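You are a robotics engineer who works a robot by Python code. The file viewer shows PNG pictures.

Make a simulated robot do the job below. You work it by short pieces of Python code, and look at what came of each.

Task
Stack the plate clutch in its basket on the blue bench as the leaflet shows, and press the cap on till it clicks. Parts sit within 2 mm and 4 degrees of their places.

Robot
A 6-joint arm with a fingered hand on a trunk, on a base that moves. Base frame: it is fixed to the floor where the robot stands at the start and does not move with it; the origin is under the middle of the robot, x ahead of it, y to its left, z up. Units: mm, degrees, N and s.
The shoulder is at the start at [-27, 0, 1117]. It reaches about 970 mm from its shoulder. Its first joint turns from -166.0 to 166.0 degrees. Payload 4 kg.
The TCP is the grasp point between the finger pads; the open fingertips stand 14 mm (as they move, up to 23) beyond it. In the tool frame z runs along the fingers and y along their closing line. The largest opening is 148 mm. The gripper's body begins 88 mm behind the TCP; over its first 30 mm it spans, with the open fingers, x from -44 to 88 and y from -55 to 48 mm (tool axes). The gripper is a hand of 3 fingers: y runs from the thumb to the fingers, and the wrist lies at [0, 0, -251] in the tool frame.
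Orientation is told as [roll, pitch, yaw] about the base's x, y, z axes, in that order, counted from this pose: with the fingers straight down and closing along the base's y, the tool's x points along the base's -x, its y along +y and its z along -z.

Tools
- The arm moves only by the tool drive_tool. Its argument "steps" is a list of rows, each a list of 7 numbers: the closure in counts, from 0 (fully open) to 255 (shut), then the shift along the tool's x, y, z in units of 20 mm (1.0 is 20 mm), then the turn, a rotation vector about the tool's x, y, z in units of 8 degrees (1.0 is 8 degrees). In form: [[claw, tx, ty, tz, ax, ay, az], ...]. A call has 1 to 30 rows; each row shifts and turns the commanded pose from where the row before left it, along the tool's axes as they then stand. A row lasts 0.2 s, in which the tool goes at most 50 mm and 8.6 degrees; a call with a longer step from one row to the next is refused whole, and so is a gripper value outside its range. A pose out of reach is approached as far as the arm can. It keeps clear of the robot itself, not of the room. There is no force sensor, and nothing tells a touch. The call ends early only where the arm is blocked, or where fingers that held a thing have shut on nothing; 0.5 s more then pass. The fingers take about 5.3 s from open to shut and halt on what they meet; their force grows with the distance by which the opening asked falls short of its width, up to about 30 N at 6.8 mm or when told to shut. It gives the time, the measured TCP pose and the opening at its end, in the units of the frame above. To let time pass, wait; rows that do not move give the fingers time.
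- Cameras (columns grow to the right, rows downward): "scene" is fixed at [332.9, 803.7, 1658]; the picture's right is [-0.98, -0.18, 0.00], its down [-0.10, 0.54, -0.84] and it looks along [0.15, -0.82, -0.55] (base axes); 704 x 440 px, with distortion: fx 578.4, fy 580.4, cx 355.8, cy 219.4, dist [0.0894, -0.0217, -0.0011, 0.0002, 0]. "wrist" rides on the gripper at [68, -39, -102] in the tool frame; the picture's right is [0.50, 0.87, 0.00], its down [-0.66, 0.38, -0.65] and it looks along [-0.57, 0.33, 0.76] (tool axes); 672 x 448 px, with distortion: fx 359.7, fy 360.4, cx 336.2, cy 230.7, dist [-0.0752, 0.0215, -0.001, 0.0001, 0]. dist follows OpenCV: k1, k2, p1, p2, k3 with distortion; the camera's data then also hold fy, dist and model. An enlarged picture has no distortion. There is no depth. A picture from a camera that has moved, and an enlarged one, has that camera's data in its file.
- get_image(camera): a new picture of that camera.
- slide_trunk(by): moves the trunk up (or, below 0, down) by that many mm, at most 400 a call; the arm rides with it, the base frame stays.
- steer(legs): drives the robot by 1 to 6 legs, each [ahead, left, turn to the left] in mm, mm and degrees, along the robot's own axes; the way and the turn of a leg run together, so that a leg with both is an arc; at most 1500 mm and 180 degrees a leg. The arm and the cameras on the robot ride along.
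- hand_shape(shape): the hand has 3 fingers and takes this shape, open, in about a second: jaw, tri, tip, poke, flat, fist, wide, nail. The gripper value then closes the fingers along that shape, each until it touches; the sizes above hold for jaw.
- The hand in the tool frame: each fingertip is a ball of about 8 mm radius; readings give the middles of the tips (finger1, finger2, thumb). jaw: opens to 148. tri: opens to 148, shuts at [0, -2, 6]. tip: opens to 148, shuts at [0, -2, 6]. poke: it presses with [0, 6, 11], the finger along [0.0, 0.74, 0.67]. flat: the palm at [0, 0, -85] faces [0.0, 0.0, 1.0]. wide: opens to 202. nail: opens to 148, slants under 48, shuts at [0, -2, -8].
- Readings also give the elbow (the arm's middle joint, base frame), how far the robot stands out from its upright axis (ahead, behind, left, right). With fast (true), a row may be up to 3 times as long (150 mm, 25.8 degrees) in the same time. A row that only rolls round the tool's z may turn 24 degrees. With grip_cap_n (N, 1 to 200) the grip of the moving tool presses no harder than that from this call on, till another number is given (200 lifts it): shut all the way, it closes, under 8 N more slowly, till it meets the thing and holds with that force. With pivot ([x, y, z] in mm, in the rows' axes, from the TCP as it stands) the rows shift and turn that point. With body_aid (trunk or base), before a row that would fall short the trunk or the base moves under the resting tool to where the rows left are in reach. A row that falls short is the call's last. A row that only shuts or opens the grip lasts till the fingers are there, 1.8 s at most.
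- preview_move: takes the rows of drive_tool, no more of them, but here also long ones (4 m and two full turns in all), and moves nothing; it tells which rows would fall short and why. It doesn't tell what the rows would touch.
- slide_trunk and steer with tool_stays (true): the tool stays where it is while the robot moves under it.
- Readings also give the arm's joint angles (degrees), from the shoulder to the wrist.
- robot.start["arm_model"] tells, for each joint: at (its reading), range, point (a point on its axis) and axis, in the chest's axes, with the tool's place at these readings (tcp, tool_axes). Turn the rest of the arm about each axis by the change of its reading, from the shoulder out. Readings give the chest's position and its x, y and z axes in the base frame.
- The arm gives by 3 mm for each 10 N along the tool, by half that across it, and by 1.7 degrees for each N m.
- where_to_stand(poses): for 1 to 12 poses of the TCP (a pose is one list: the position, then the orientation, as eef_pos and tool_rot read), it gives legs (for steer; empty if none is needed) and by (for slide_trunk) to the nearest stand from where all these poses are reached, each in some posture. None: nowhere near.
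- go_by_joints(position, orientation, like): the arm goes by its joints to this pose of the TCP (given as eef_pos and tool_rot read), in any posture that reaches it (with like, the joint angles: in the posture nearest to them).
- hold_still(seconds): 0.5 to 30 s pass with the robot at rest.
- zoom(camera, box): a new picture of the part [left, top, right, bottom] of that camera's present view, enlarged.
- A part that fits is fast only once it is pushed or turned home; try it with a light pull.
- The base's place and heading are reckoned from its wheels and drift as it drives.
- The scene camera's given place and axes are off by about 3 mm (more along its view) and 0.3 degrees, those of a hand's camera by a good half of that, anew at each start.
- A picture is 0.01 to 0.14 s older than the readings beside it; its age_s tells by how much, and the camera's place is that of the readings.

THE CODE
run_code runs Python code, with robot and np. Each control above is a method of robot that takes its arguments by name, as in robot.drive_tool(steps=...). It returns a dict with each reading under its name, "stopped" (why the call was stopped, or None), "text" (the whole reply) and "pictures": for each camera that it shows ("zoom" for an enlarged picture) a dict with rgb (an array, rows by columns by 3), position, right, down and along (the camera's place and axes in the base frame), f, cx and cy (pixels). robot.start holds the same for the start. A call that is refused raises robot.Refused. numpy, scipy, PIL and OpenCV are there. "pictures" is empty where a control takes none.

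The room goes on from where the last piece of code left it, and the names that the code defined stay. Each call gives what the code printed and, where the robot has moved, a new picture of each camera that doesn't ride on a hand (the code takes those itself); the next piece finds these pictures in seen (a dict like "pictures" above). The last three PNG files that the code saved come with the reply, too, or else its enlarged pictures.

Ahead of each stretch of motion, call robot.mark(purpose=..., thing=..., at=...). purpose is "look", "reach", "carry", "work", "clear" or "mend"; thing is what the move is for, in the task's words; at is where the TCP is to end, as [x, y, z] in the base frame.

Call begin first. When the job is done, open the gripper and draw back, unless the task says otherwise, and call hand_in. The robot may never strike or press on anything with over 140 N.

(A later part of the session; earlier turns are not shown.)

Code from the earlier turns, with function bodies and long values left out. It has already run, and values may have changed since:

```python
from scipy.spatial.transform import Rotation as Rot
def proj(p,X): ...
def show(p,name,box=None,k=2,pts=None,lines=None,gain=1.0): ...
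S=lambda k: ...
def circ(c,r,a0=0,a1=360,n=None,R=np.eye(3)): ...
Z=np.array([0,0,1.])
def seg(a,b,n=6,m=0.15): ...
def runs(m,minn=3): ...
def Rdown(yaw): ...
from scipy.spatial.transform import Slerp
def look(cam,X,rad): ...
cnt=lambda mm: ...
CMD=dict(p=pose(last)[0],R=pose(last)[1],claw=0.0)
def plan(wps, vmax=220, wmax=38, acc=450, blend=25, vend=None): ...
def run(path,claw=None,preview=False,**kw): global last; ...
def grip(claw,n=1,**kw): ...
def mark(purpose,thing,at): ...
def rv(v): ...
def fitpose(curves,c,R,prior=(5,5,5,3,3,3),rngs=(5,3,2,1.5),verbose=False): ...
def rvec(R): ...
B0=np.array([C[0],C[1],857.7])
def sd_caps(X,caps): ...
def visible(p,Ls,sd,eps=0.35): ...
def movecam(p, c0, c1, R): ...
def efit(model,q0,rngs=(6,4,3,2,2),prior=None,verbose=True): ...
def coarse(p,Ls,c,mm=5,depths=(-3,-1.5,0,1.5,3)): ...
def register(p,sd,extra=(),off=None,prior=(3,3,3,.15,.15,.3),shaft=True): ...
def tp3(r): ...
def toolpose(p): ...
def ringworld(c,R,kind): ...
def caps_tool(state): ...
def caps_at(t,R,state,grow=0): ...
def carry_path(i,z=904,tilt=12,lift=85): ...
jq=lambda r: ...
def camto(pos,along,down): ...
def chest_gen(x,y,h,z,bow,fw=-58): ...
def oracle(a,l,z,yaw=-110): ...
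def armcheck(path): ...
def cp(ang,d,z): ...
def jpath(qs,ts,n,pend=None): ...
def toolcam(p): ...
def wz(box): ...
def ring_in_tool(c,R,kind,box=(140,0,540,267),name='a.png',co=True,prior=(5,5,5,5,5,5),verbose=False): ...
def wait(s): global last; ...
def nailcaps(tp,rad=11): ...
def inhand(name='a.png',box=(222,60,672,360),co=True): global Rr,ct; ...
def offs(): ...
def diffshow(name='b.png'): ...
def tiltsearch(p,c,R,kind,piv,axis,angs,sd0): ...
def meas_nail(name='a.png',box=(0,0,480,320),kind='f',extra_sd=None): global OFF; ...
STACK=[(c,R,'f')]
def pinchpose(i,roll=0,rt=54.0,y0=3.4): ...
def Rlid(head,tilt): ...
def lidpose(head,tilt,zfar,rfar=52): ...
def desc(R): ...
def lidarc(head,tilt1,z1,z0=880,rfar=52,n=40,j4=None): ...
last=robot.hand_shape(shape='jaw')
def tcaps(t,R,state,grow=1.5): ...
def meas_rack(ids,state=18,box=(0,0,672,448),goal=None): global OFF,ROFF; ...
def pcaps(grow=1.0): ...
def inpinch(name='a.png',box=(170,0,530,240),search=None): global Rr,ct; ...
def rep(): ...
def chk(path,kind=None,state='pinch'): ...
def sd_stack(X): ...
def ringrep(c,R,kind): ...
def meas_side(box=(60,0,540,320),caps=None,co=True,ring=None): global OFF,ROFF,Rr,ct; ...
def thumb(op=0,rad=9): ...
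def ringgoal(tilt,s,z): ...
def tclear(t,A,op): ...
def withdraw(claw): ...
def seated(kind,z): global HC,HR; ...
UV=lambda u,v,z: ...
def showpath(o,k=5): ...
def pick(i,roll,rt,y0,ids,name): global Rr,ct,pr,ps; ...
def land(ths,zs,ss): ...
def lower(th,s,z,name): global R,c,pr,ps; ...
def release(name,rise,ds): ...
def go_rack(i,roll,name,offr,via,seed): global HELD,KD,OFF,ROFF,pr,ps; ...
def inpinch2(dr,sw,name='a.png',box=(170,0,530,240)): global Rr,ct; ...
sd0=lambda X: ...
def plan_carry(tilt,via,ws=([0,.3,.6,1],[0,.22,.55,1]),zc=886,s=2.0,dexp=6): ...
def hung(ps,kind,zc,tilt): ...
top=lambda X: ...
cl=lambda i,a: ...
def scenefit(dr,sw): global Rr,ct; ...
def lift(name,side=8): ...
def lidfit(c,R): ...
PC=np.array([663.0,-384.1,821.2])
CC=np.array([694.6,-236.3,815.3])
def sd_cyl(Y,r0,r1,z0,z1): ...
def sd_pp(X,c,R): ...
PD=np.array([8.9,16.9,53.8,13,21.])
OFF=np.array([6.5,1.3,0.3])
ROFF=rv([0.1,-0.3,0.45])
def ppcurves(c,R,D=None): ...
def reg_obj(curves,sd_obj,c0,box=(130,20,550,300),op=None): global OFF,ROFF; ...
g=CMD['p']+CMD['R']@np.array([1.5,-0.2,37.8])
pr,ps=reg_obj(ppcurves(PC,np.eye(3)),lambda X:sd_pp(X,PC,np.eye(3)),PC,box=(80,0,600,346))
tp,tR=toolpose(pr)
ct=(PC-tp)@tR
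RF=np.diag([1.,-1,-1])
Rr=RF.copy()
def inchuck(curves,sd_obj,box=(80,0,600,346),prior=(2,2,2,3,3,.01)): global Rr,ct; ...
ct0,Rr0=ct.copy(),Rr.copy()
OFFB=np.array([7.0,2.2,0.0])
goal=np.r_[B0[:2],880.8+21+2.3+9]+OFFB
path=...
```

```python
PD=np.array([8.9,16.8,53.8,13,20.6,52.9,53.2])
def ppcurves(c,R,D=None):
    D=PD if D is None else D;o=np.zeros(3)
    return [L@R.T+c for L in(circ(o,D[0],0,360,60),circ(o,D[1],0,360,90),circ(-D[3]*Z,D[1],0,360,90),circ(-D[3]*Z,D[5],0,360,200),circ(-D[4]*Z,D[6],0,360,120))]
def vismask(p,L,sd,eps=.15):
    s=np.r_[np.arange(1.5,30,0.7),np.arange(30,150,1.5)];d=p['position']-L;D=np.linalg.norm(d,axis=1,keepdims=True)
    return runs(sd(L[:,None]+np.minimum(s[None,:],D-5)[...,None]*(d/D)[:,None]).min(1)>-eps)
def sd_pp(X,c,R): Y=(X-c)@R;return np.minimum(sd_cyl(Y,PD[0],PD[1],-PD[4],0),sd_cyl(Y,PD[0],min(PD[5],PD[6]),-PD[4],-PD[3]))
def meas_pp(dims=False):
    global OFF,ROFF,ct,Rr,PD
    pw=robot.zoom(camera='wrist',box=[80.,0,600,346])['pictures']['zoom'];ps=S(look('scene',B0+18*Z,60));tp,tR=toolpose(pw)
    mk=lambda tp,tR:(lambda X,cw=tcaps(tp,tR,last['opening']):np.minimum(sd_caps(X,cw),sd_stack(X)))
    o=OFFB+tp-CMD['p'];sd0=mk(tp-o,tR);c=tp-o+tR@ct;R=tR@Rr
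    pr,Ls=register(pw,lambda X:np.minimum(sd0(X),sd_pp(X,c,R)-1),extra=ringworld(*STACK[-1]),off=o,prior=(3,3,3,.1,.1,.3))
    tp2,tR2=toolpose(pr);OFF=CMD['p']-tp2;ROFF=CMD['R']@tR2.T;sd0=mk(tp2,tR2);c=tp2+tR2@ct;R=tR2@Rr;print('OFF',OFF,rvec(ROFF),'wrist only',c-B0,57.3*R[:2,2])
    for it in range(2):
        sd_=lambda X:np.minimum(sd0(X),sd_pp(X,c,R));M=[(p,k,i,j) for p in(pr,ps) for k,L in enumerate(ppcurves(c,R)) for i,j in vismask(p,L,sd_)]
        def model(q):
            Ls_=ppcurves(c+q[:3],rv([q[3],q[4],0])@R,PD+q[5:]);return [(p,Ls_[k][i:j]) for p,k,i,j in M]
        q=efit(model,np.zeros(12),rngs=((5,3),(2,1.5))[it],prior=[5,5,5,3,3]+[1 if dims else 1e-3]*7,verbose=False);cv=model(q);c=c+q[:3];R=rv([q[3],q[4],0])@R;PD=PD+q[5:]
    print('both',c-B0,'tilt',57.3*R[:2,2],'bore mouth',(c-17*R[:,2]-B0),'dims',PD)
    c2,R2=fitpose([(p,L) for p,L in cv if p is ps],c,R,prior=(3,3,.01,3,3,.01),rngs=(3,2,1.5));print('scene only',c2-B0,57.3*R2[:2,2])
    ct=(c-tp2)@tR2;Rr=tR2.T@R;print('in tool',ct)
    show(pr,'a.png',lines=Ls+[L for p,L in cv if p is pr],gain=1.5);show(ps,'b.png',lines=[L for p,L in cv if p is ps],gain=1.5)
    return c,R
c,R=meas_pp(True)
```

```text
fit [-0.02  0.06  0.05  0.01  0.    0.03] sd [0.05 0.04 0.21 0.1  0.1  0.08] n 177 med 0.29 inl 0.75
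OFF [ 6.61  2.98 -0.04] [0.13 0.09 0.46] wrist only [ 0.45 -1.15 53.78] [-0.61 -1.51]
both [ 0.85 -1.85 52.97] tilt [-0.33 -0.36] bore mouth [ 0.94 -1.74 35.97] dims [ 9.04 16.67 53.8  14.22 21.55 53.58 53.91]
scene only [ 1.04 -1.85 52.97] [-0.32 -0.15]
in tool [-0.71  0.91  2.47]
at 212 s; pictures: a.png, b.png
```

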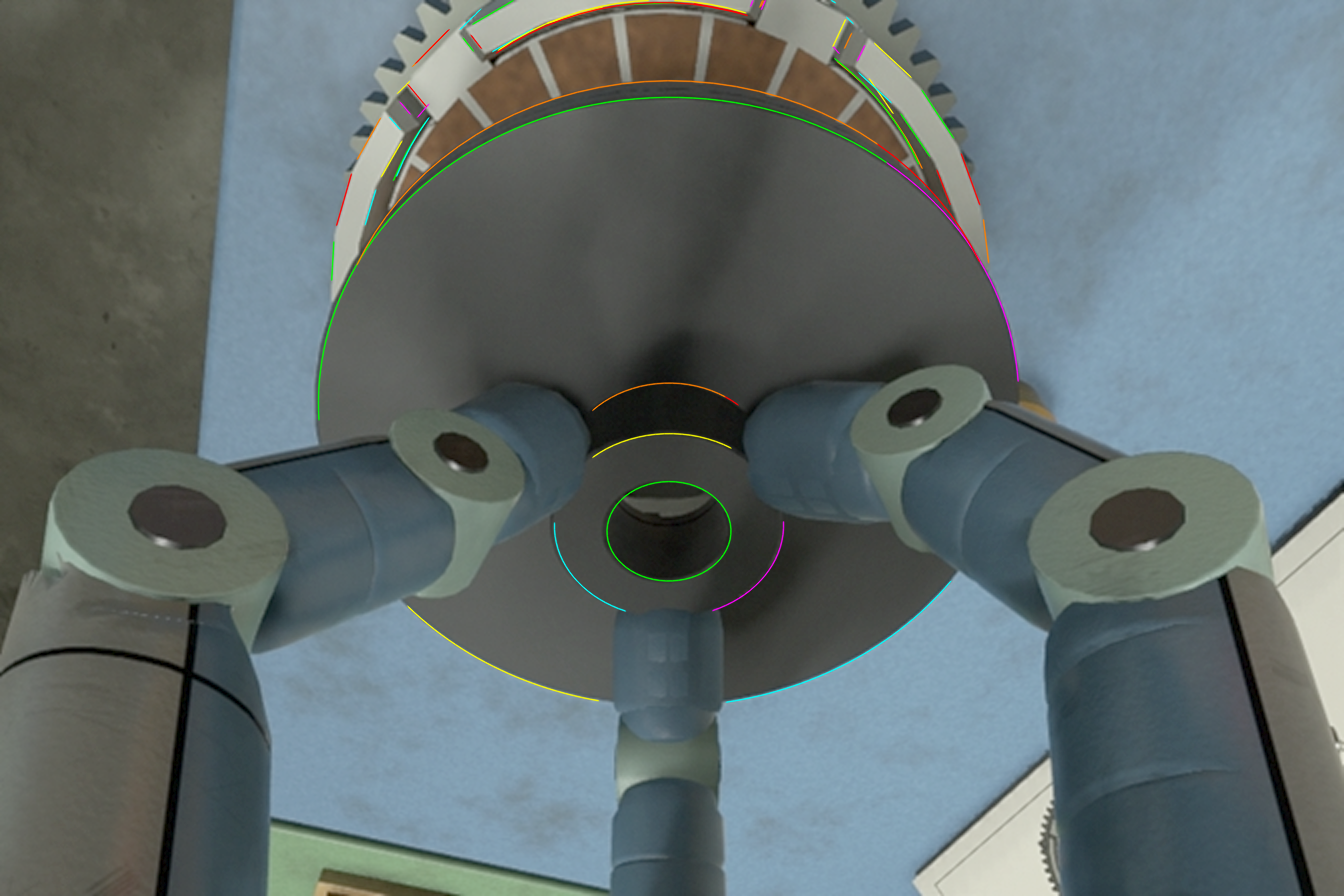

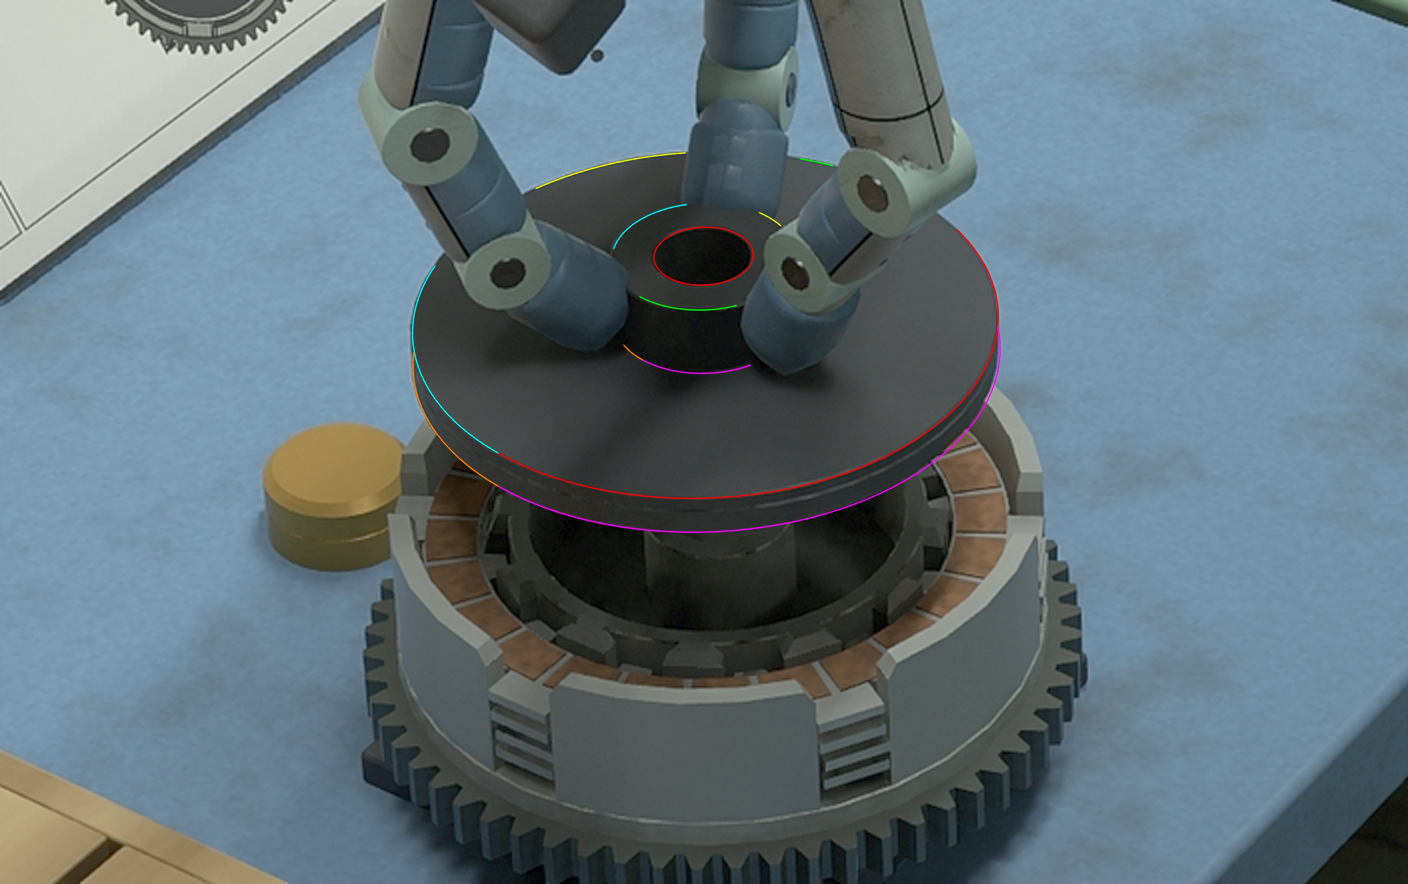

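```python
ct1=ct.copy();a=CMD['p']+[-0.75,1.6,0];Rn=rv([-0.3,0.3,0])@CMD['R']
mark('carry','pressure plate',a-38.6*Z)
run(plan([(a-6*Z,Rn),(a-19*Z,Rn)],vmax=16,blend=2))
c,R=meas_pp()
```

```text
rows 7 t 214.1 pos [ 610.3 -185.4  896.8] err [-0.15 -1.04  2.7 ] rot err [-0.37  0.21 -0.35] open 27.4 [[18.4, 10.8, 6.1], [-20.1, 11.3, 5.8], [-0.5, -21.3, 6.3]]
fit [ 0.01  0.01  0.02 -0.    0.01  0.01] sd [0.04 0.03 0.15 0.1  0.09 0.06] n 226 med 0.27 inl 0.76
OFF [ 6.13  2.44 -1.26] [ 0.37 -0.09  0.41] wrist only [ 0.56  0.27 35.2 ] [0.16 0.18]
both [ 0.21  0.08 35.25] tilt [-0.11  0.25] bore mouth [ 0.24  0.01 18.25] dims [ 9.04 16.67 53.8  14.22 21.55 53.58 53.91]
scene only [ 0.4   0.05 35.25] [-0.11  0.44]
in tool [-1.04  0.7   2.42]
at 214 s; pictures: scene, a.png, b.png
```

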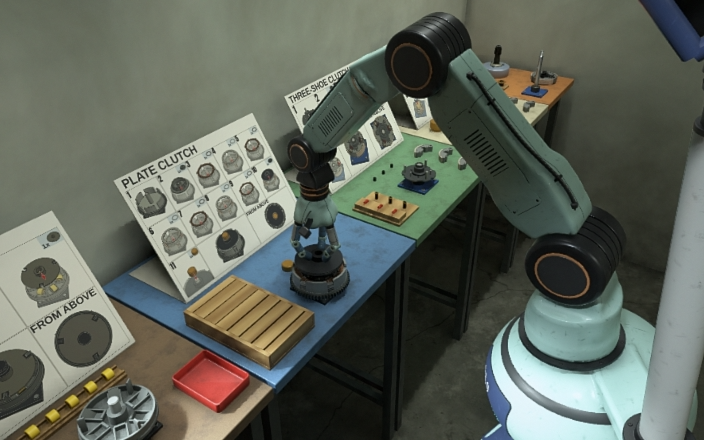

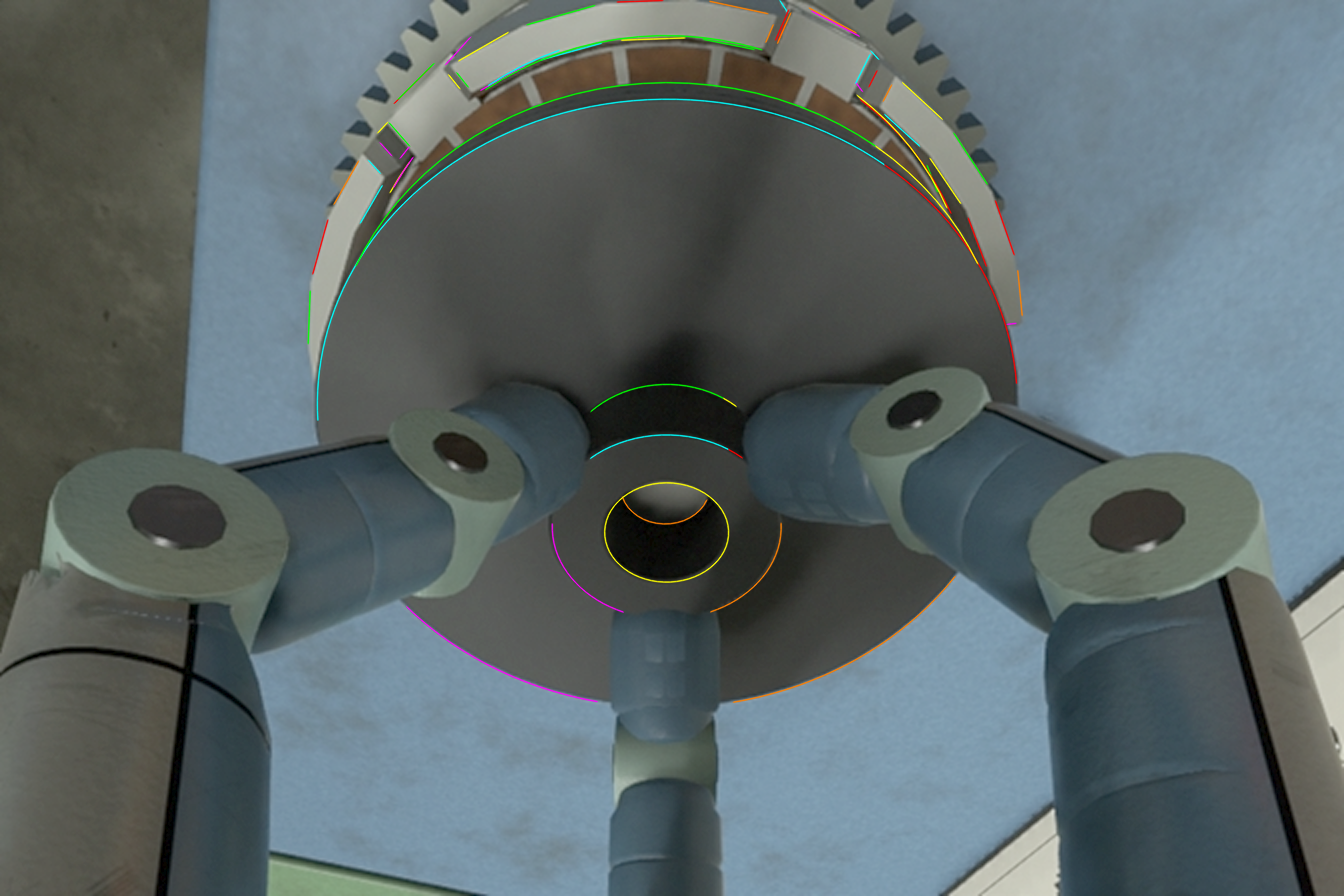

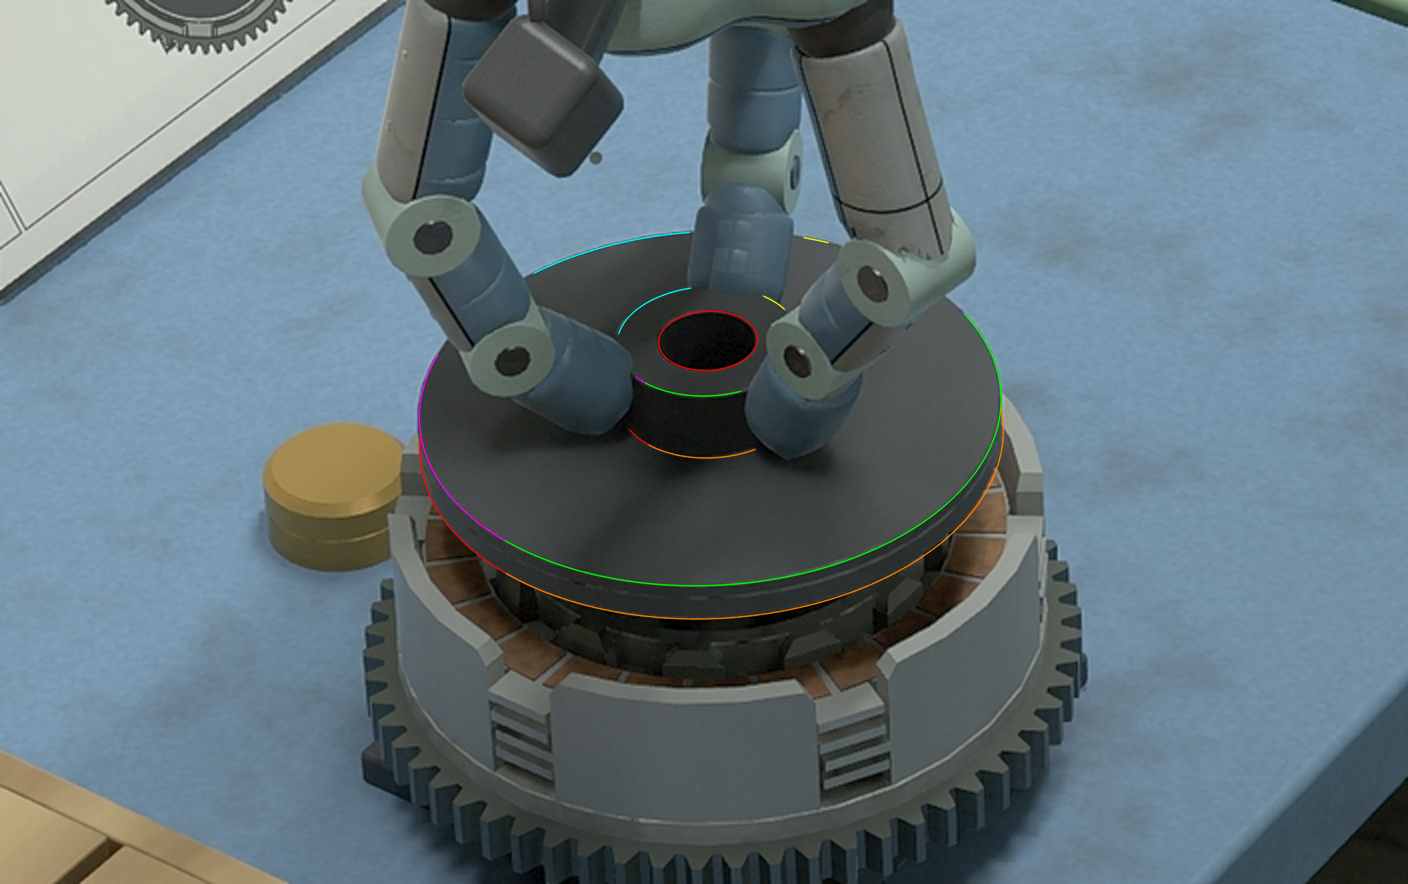

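```python
g=CMD['p']+[-0.2,0,-21.0];mark('carry','pressure plate',g)
run(plan([(g,CMD['R'])],vmax=20))
c,R=meas_pp()
if c[2]<873.3:
    mark('clear','pressure plate',g+40*Z);grip(cnt(44));c,R=meas_pp()
```

```text
rows 6 t 215.7 pos [ 608.8 -185.1  875.1] err [-1.45 -0.74  2.  ] rot err [-0.37  0.21 -0.35] open 27.7 [[18.4, 10.8, 6.1], [-20.1, 11.3, 5.8], [-0.5, -21.3, 6.3]]
fit [-0.01  0.   -0.    0.04 -0.02  0.02] sd [0.03 0.03 0.06 0.06 0.06 0.04] n 370 med 0.25 inl 0.82
OFF [ 6.19  2.24 -0.82] [ 0.66 -0.11  0.4 ] wrist only [-0.06  0.27 13.82] [-0.1   0.54]
both [-0.18  0.19 13.93] tilt [-0.39  0.32] bore mouth [-0.07  0.09 -3.06] dims [ 9.04 16.67 53.8  14.22 21.55 53.58 53.91]
scene only [-0.06  0.27 13.93] [-0.18  0.45]
in tool [-1.18  0.64  2.31]
rows 1 t 216.8 pos [ 608.7 -184.9  875. ] err [-1.55 -0.54  1.9 ] rot err [-0.37  0.21 -0.35] open 43.7 [[25.6, 14.9, 5.7], [-25.7, 15.6, 5.9], [0.2, -30.6, 6.2]]
fit [-0.01 -0.01 -0.    0.04 -0.02  0.02] sd [0.03 0.03 0.06 0.06 0.06 0.04] n 366 med 0.25 inl 0.84
OFF [ 6.22  1.97 -0.78] [ 0.63 -0.14  0.41] wrist only [-0.21  0.46 13.89] [-0.36  0.29]
both [-0.1   0.15 13.54] tilt [0.   0.17] bore mouth [-0.1   0.1  -3.46] dims [ 9.04 16.67 53.8  14.22 21.55 53.58 53.91]
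scene only [ 0.06  0.22 13.54] [0.14 0.26]
in tool [-1.39  0.89  2.65]
at 217 s; pictures: scene, a.png, b.png
```

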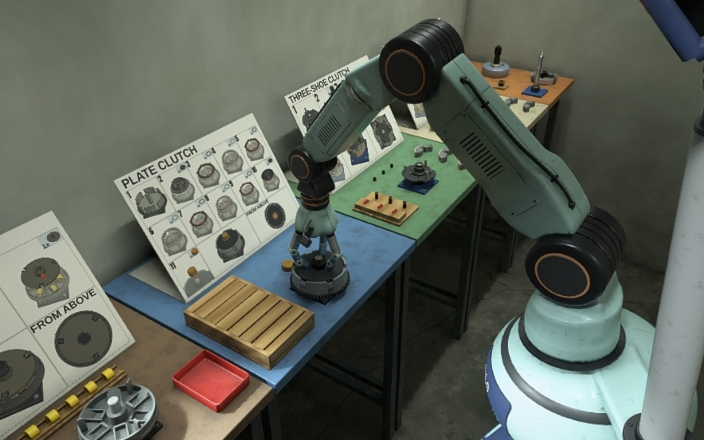

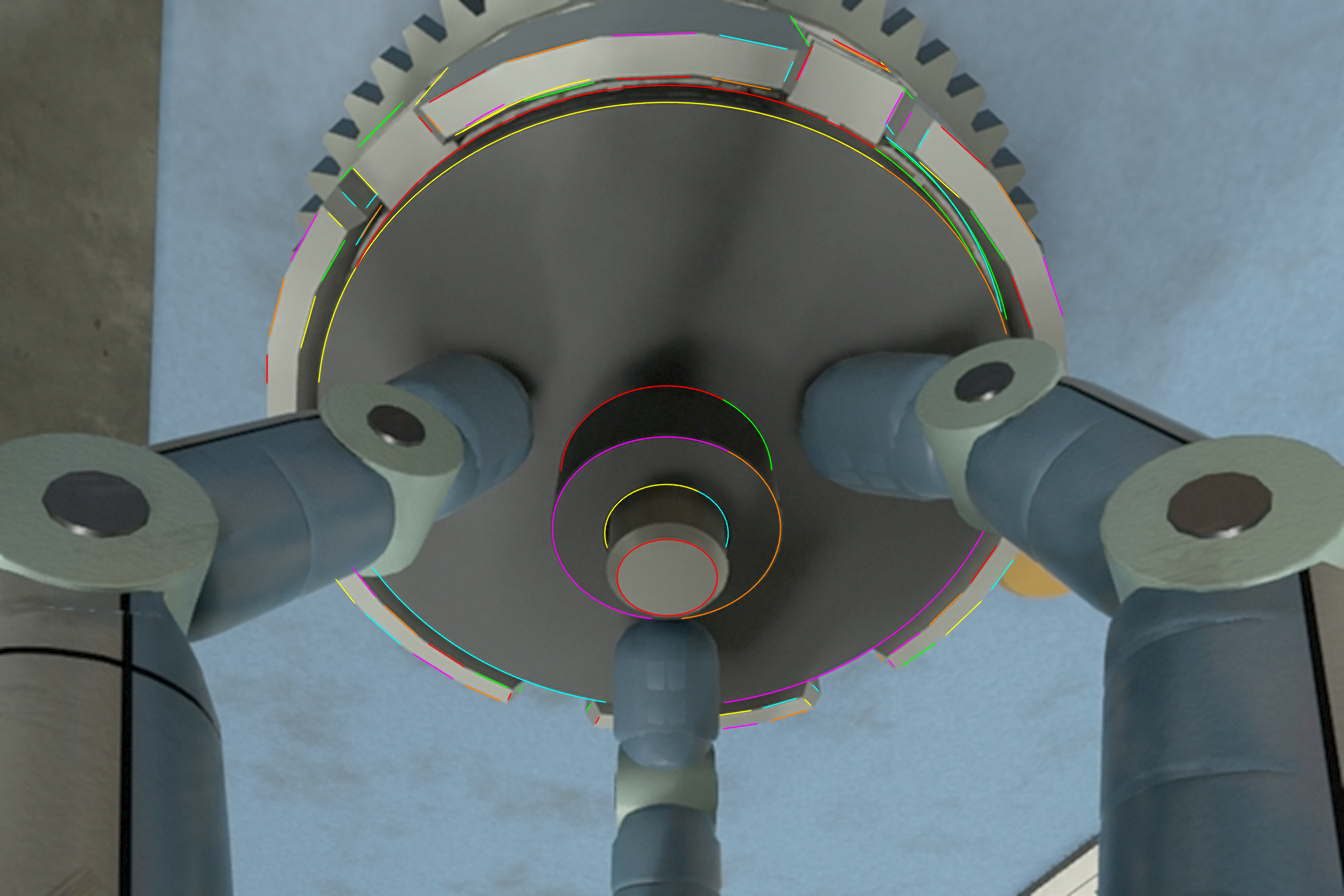

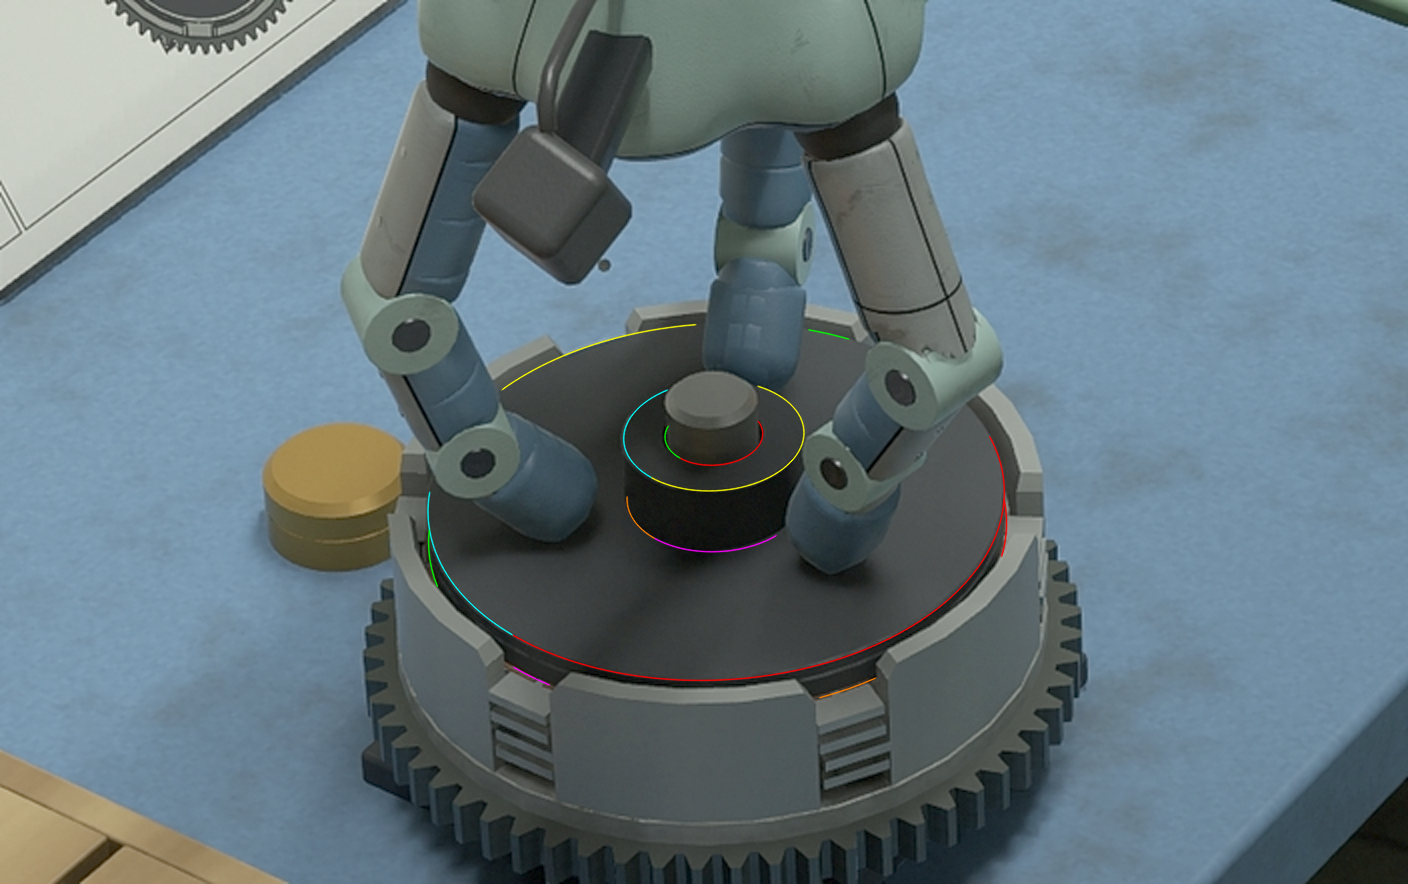

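```python
PPC,PPR=c.copy(),R.copy();OFFB=np.array([6.2,2.1,-0.8]);ROFF=rv([0.5,-0.15,0.4]);OFF=OFFB.copy()
def sd_asm(X): return np.minimum.reduce([sd_stack(X),sd_pp(X,PPC,PPR),sd_cyl(X-[*B0[:2],0],-1,70,800,826)])
AC=Rdown(-61);OFFC=np.array([6.8,2.1,-0.8]);hov=(CC+OFFC+34*Z,ROFF@AC);a=CMD['p'];sl=Slerp([0,1],Rot.from_matrix([CMD['R'],hov[1]]))
w2=hov[0].copy();w2[2]=900;w2+=0.08*(a-w2)*[1,1,0]
path=plan([(a+36*Z,sl(0.15).as_matrix(),90),(w2,sl(0.95).as_matrix()),(*hov,90)],vmax=150,wmax=38,blend=18)
print([round(min((sd_asm(seg(x,y,8,0))-r).min() for x,y,r in caps_at(a_-OFF,B_,44)),1) for a_,B_ in path+[(hov[0]-k*Z,hov[1]) for k in(10,20,34)]])
def sd_cap(X,c,R): Y=(X-c)@R;r=np.hypot(Y[...,0],Y[...,1]);return np.maximum(sd_cyl(Y,-1,CD[1],-CD[3],0),((r-CD[0])*CD[2]+Y[...,2]*(CD[1]-CD[0]))/np.hypot(CD[2],CD[1]-CD[0]))
CD=np.array([12.84,14.47,2.2,15.8])
def capcurves(c,R,D=None):
    D=CD if D is None else D
    return [L@R.T+c for L in(circ(0*Z,D[0],0,360,80),circ(-D[2]*Z,D[1],0,360,80),circ(-D[3]*Z,D[1],0,360,80))]
pc=S(look('scene',CC-8*Z,30));cv=visible(pc,capcurves(CC,np.eye(3)),lambda X:np.minimum(sd_asm(X),sd_cap(X,CC,np.eye(3))),.15);show(pc,'c.png',box=[230,130,480,310],k=5,lines=[L for _,L in cv],gain=1.4)
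assert min(min((sd_asm(seg(x,y,8,0))-r).min() for x,y,r in caps_at(a_-OFF,B_,44)) for a_,B_ in path)>3
mark('reach','cap',CC+OFFC);run(path);print(last['joint angles'])
OFF=OFFC.copy()
pr,ps=reg_obj(capcurves(CC,np.eye(3)),lambda X:np.minimum(sd_asm(X),sd_cap(X,CC,np.eye(3))),CC,box=(186,60,486,260))
```

```text
[np.float64(3.3), np.float64(11.6), np.float64(12.8), np.float64(12.8), np.float64(11.4), np.float64(10.0), np.float64(18.0), np.float64(30.3), np.float64(27.9), np.float64(18.1), np.float64(14.7), np.float64(15.8), np.float64(11.4), np.float64(10.3), np.float64(9.0), np.float64(8.1)]
rows 13 t 219.8 pos [ 700.4 -235.7  850.6] err [-1.  -1.5  2.1] rot err [-0.1   0.26 -0.4 ] open 43.7 [[26.3, 15.7, 5.7], [-25.7, 15.6, 5.9], [0.2, -30.6, 6.2]]
[37.5, 50.4, 0.0, 72.6, 6.7, 51.2, -58.8]
fit [-0.02  0.    0.02  0.01  0.03 -0.  ] sd [0.08 0.05 0.17 0.13 0.12 0.1 ] n 193 med 0.26 inl 0.78
OFF [5.65 3.49 3.63] ROFF [ 0.02 -0.29  0.56] obj in tool [ 1.52 -0.39 29.59]
at 220 s; pictures: scene, c.png, a.png, b.png
```

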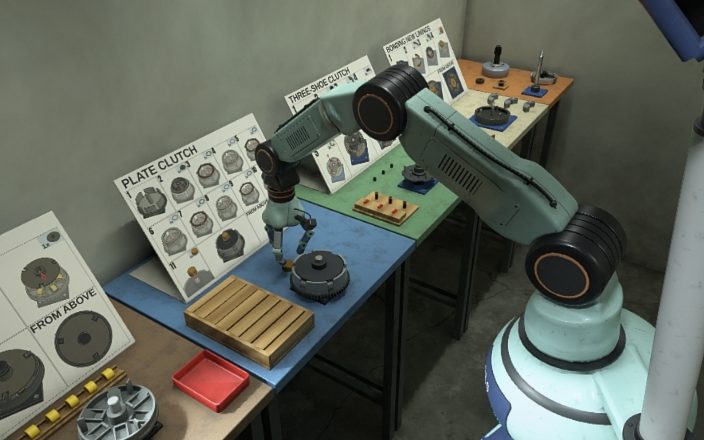

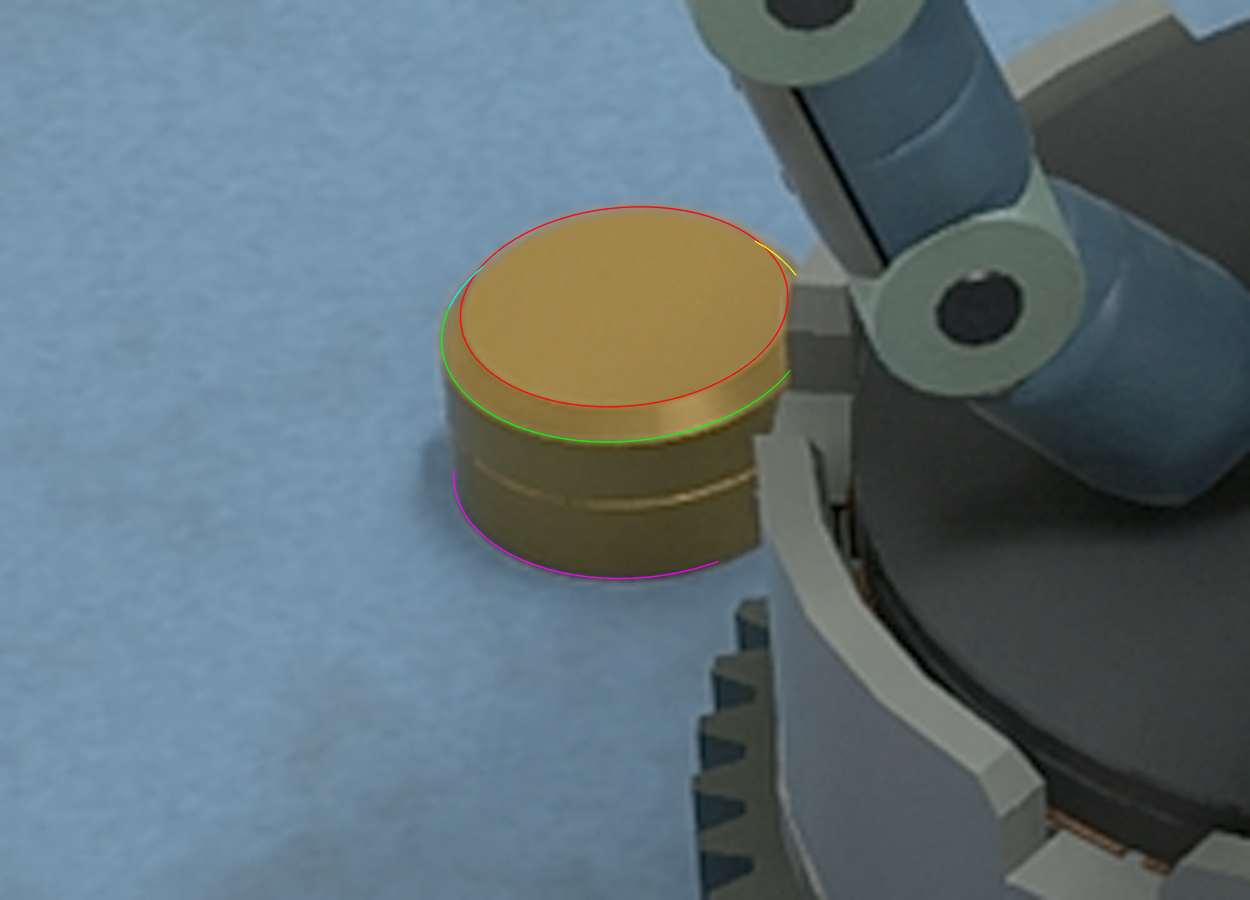

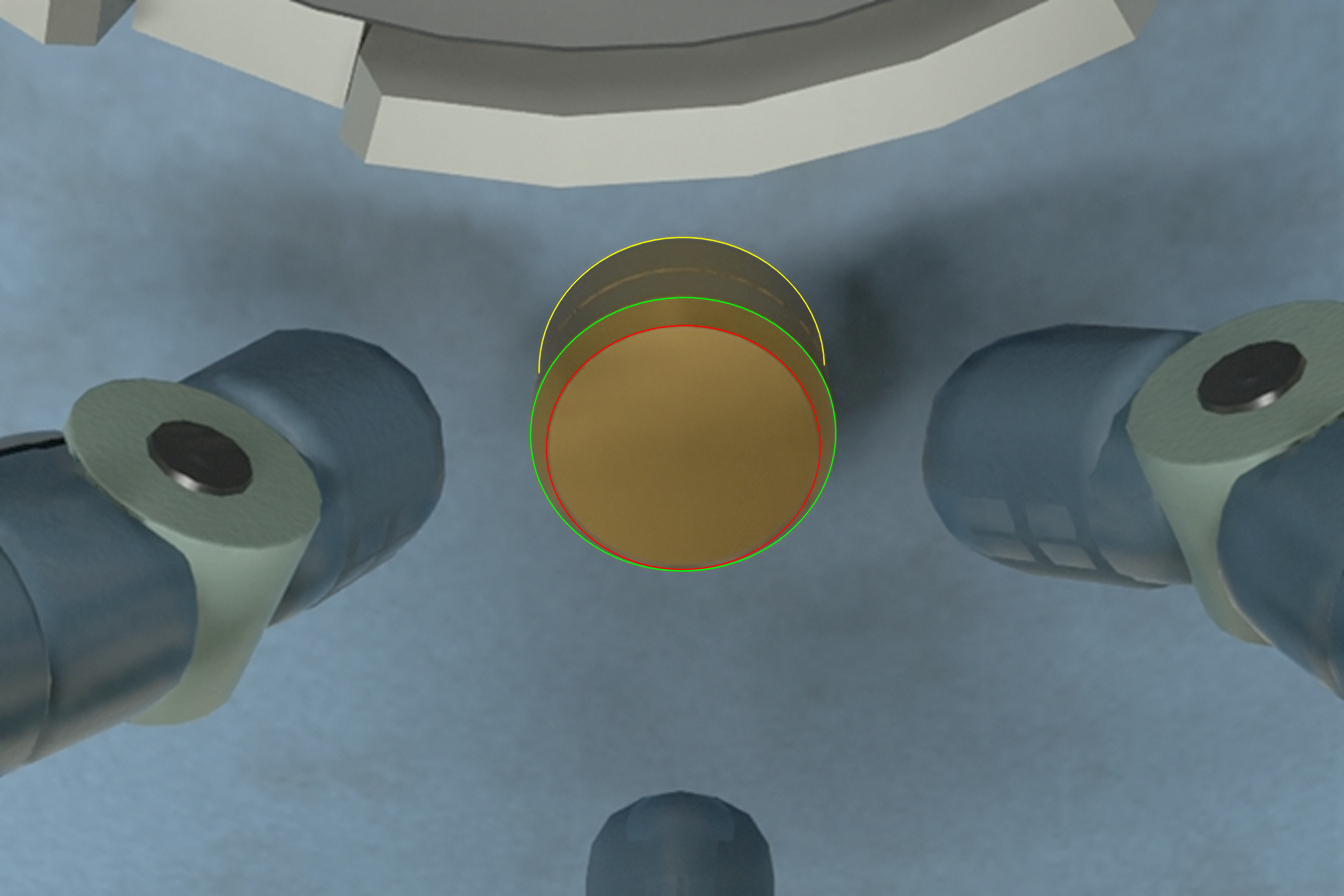

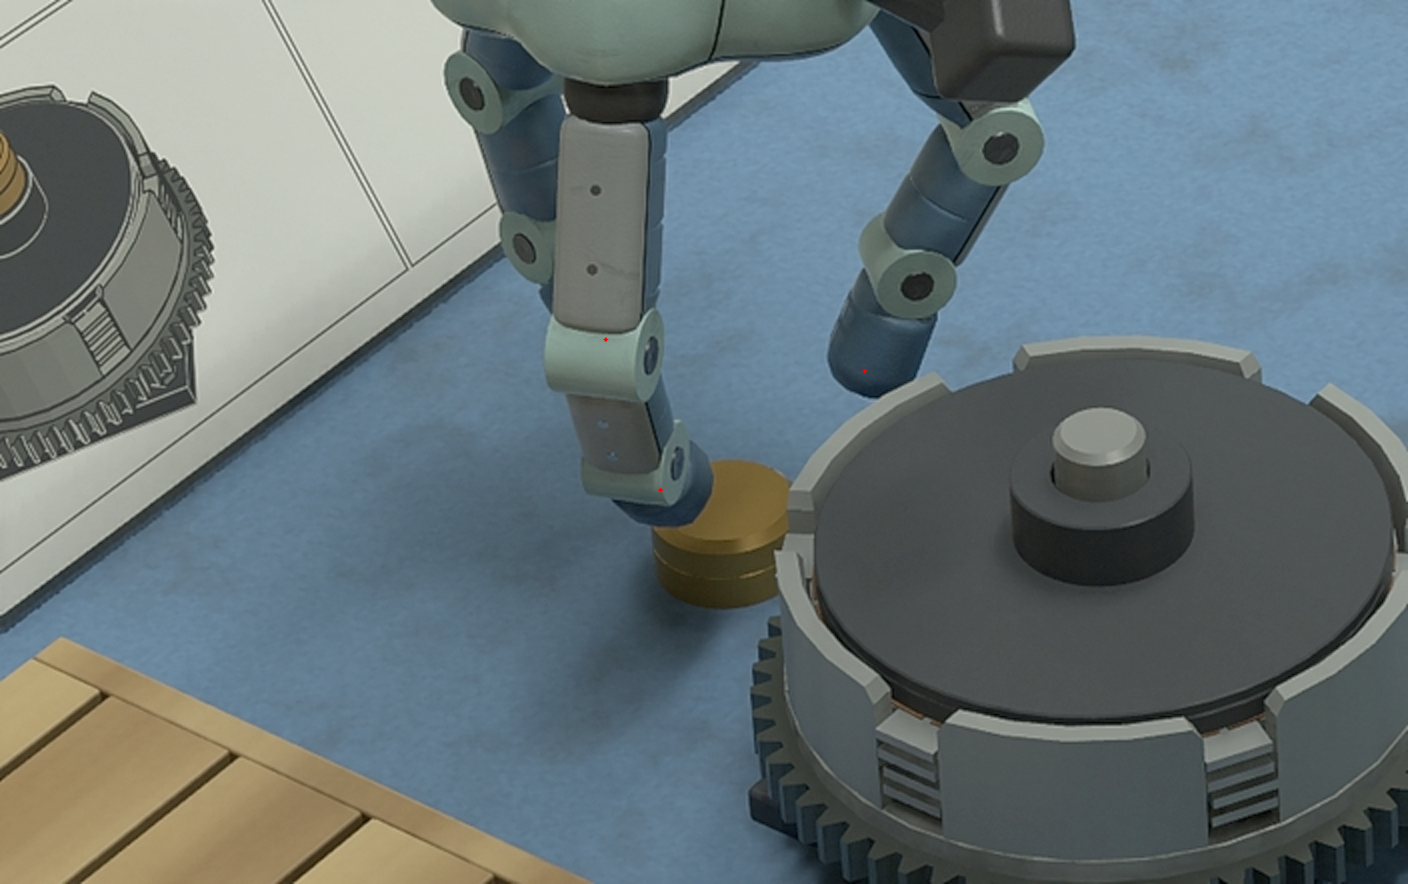

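```python
pw=robot.zoom(camera='wrist',box=[100.,0,560,306])['pictures']['zoom'];tp,tR=toolpose(pw);o=OFFC+tp-CMD['p'];cw=tcaps(tp-o,tR,44)
pr,Ls=register(pw,lambda X:np.minimum(sd_asm(X),sd_caps(X,cw)),extra=[ppcurves(PPC,PPR)[3]],off=o,prior=(3,3,3,.1,.1,.3))
tp,tR=toolpose(pr);OFF=CMD['p']-tp;ROFF=CMD['R']@tR.T;print(OFF,rvec(ROFF))
def fitcap(pics,c,R,sd0,dims=False,ptilt=3):
    global CD
    for it in range(2):
        sd_=lambda X:np.minimum(sd0(X),sd_cap(X,c,R));M=[(p,k,i,j) for p in pics for k,L in enumerate(capcurves(c,R)) for i,j in vismask(p,L,sd_)]
        def model(q):
            Ls_=capcurves(c+q[:3],rv([q[3],q[4],0])@R,CD+q[5:]);return [(p,Ls_[k][i:j]) for p,k,i,j in M]
        q=efit(model,np.zeros(9),rngs=((6,4,3),(2,1.5))[it],prior=[5,5,5,ptilt,ptilt]+[1 if dims else 1e-3]*4,verbose=it==1);cv=model(q);c=c+q[:3];R=rv([q[3],q[4],0])@R;CD=CD+q[5:]
    return c,R,cv
c,R,cv=fitcap([pr,pc],CC,np.eye(3),sd_asm,True,.01);print(c,CD,'in tool',(c-tp)@tR)
show(pr,'a.png',lines=Ls+[L for p,L in cv if p is pr],gain=1.4)
```

```text
fit [-0.   -0.04 -0.02 -0.01  0.02  0.04] sd [0.04 0.07 0.12 0.1  0.1  0.06] n 146 med 0.51 inl 0.58
[ 7.47  2.32 -0.57] [-0.03 -0.36  0.7 ]
fit [-0.02  0.01 -0.06  0.    0.   -0.06 -0.01 -0.09 -0.08] sd [0.05 0.05 0.09 0.01 0.01 0.04 0.03 0.1  0.14] n 351 med 0.23 inl 0.92
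[ 694.42 -236.13  815.54] [12.97 14.86  2.28 15.82] in tool [-0.22  0.57 33.53]
at 220 s; pictures: a.png
```

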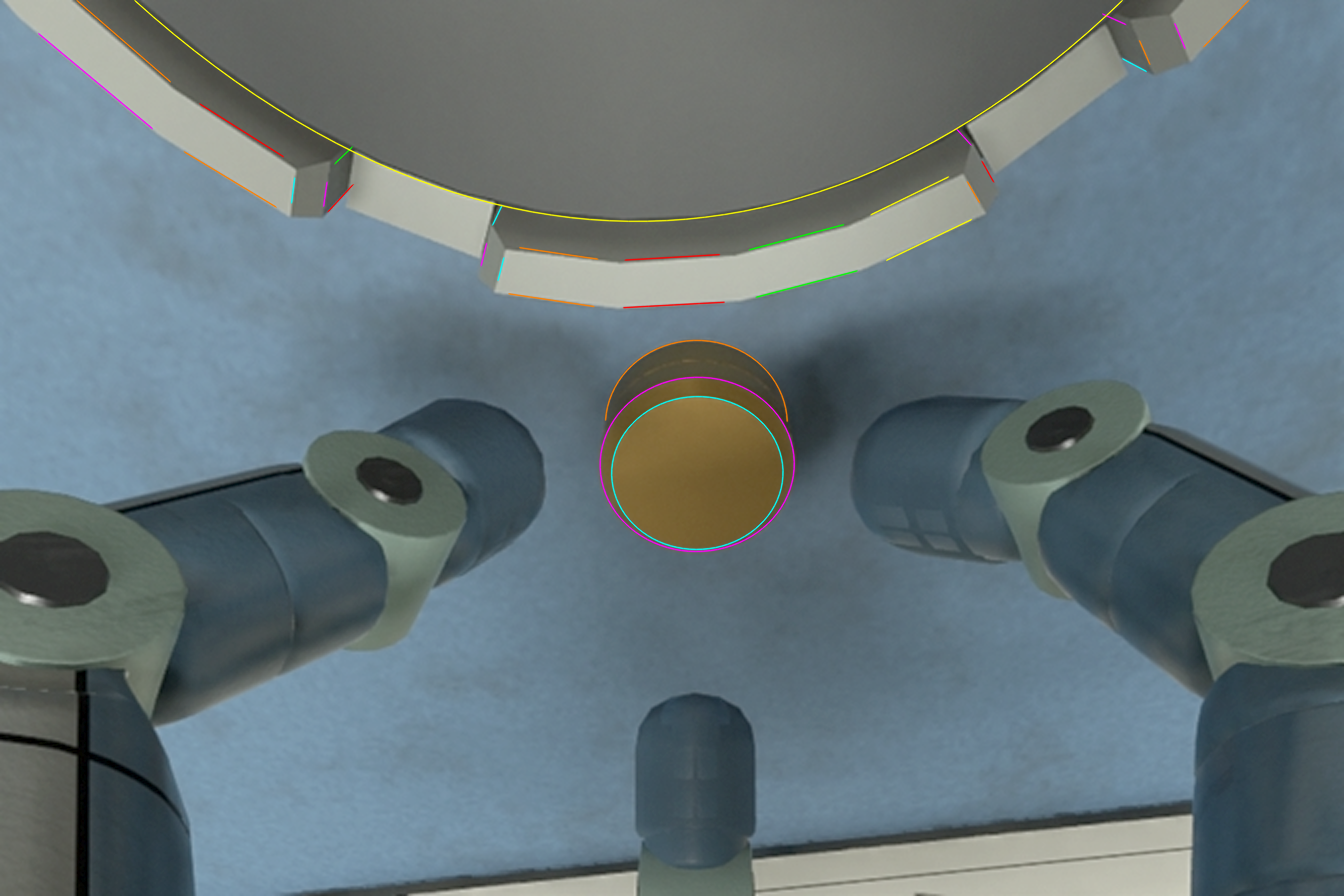

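```python
CC=c.copy();g=CC+OFF+0.1*Z;Rn=ROFF@AC
mark('reach','cap',g);run(plan([(g+14*Z,Rn),(g,Rn,30)],vmax=60,blend=5),cnt(39))
pw=robot.zoom(camera='wrist',box=[100.,0,560,306])['pictures']['zoom'];tp,tR=toolpose(pw);o=OFF+tp-CMD['p'];cw=tcaps(tp-o,tR,39)
pr,Ls=register(pw,lambda X:np.minimum.reduce([sd_asm(X),sd_caps(X,cw),sd_cap(X,CC,np.eye(3))]),extra=[ppcurves(PPC,PPR)[3]]+capcurves(CC,np.eye(3)),off=o,prior=(3,3,3,.1,.1,.3))
tp,tR=toolpose(pr);ct=(CC-tp)@tR;Rr=tR.T.copy();print('cap in tool',ct);show(pr,'c.png',lines=Ls,gain=1.4)
if np.hypot(*ct[:2])<1.8 and -1.2<ct[2]<1.6:
    grip(255,2,grip_cap_n=15);R_level=CMD['R'].copy()
    goal=np.r_[B0[:2],880.8+15.8+9]+OFFB;mark('carry','cap',goal)
    run(plan([(CMD['p']+32*Z,CMD['R'])],vmax=60))
    inchuck(capcurves,sd_cap,box=(216,100,456,260),prior=(1,1,.5,2,2,.01))
```

```text
rows 5 t 221.2 pos [ 700.4 -236.   817.4] err [-1.49 -2.19  2.33] rot err [-0.18  0.12 -0.3 ] open 38.9 [[24.5, 14.2, 5.8], [-23.9, 14.6, 5.7], [0.3, -28.5, 5.7]]
fit [-0.01 -0.01 -0.04 -0.   -0.03  0.01] sd [0.04 0.06 0.08 0.05 0.04 0.04] n 283 med 0.24 inl 0.83
cap in tool [ 0.21 -0.05  0.61]
rows 2 t 222.7 pos [ 700.5 -236.   817.5] err [-1.39 -2.19  2.43] rot err [-0.13  0.03 -0.3 ] open 26.7 [[17.0, 9.9, 4.5], [-17.0, 9.6, 5.1], [-0.1, -20.1, 5.6]]
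rows 4 t 223.9 pos [ 701.  -235.7  849.9] err [-0.89 -1.89  2.83] rot err [-0.13  0.03 -0.3 ] open 26.6 [[17.0, 9.9, 4.5], [-17.0, 9.6, 5.1], [-0.1, -20.1, 5.6]]
fit [ 0.07 -0.04 -0.15 -0.    0.01 -0.  ] sd [0.07 0.04 0.12 0.2  0.16 0.01] n 150 med 0.26 inl 0.91
in tool [-0.24 -0.35 -0.19] tilt [1.29 0.29]
at 224 s; pictures: scene, c.png, a.png
```

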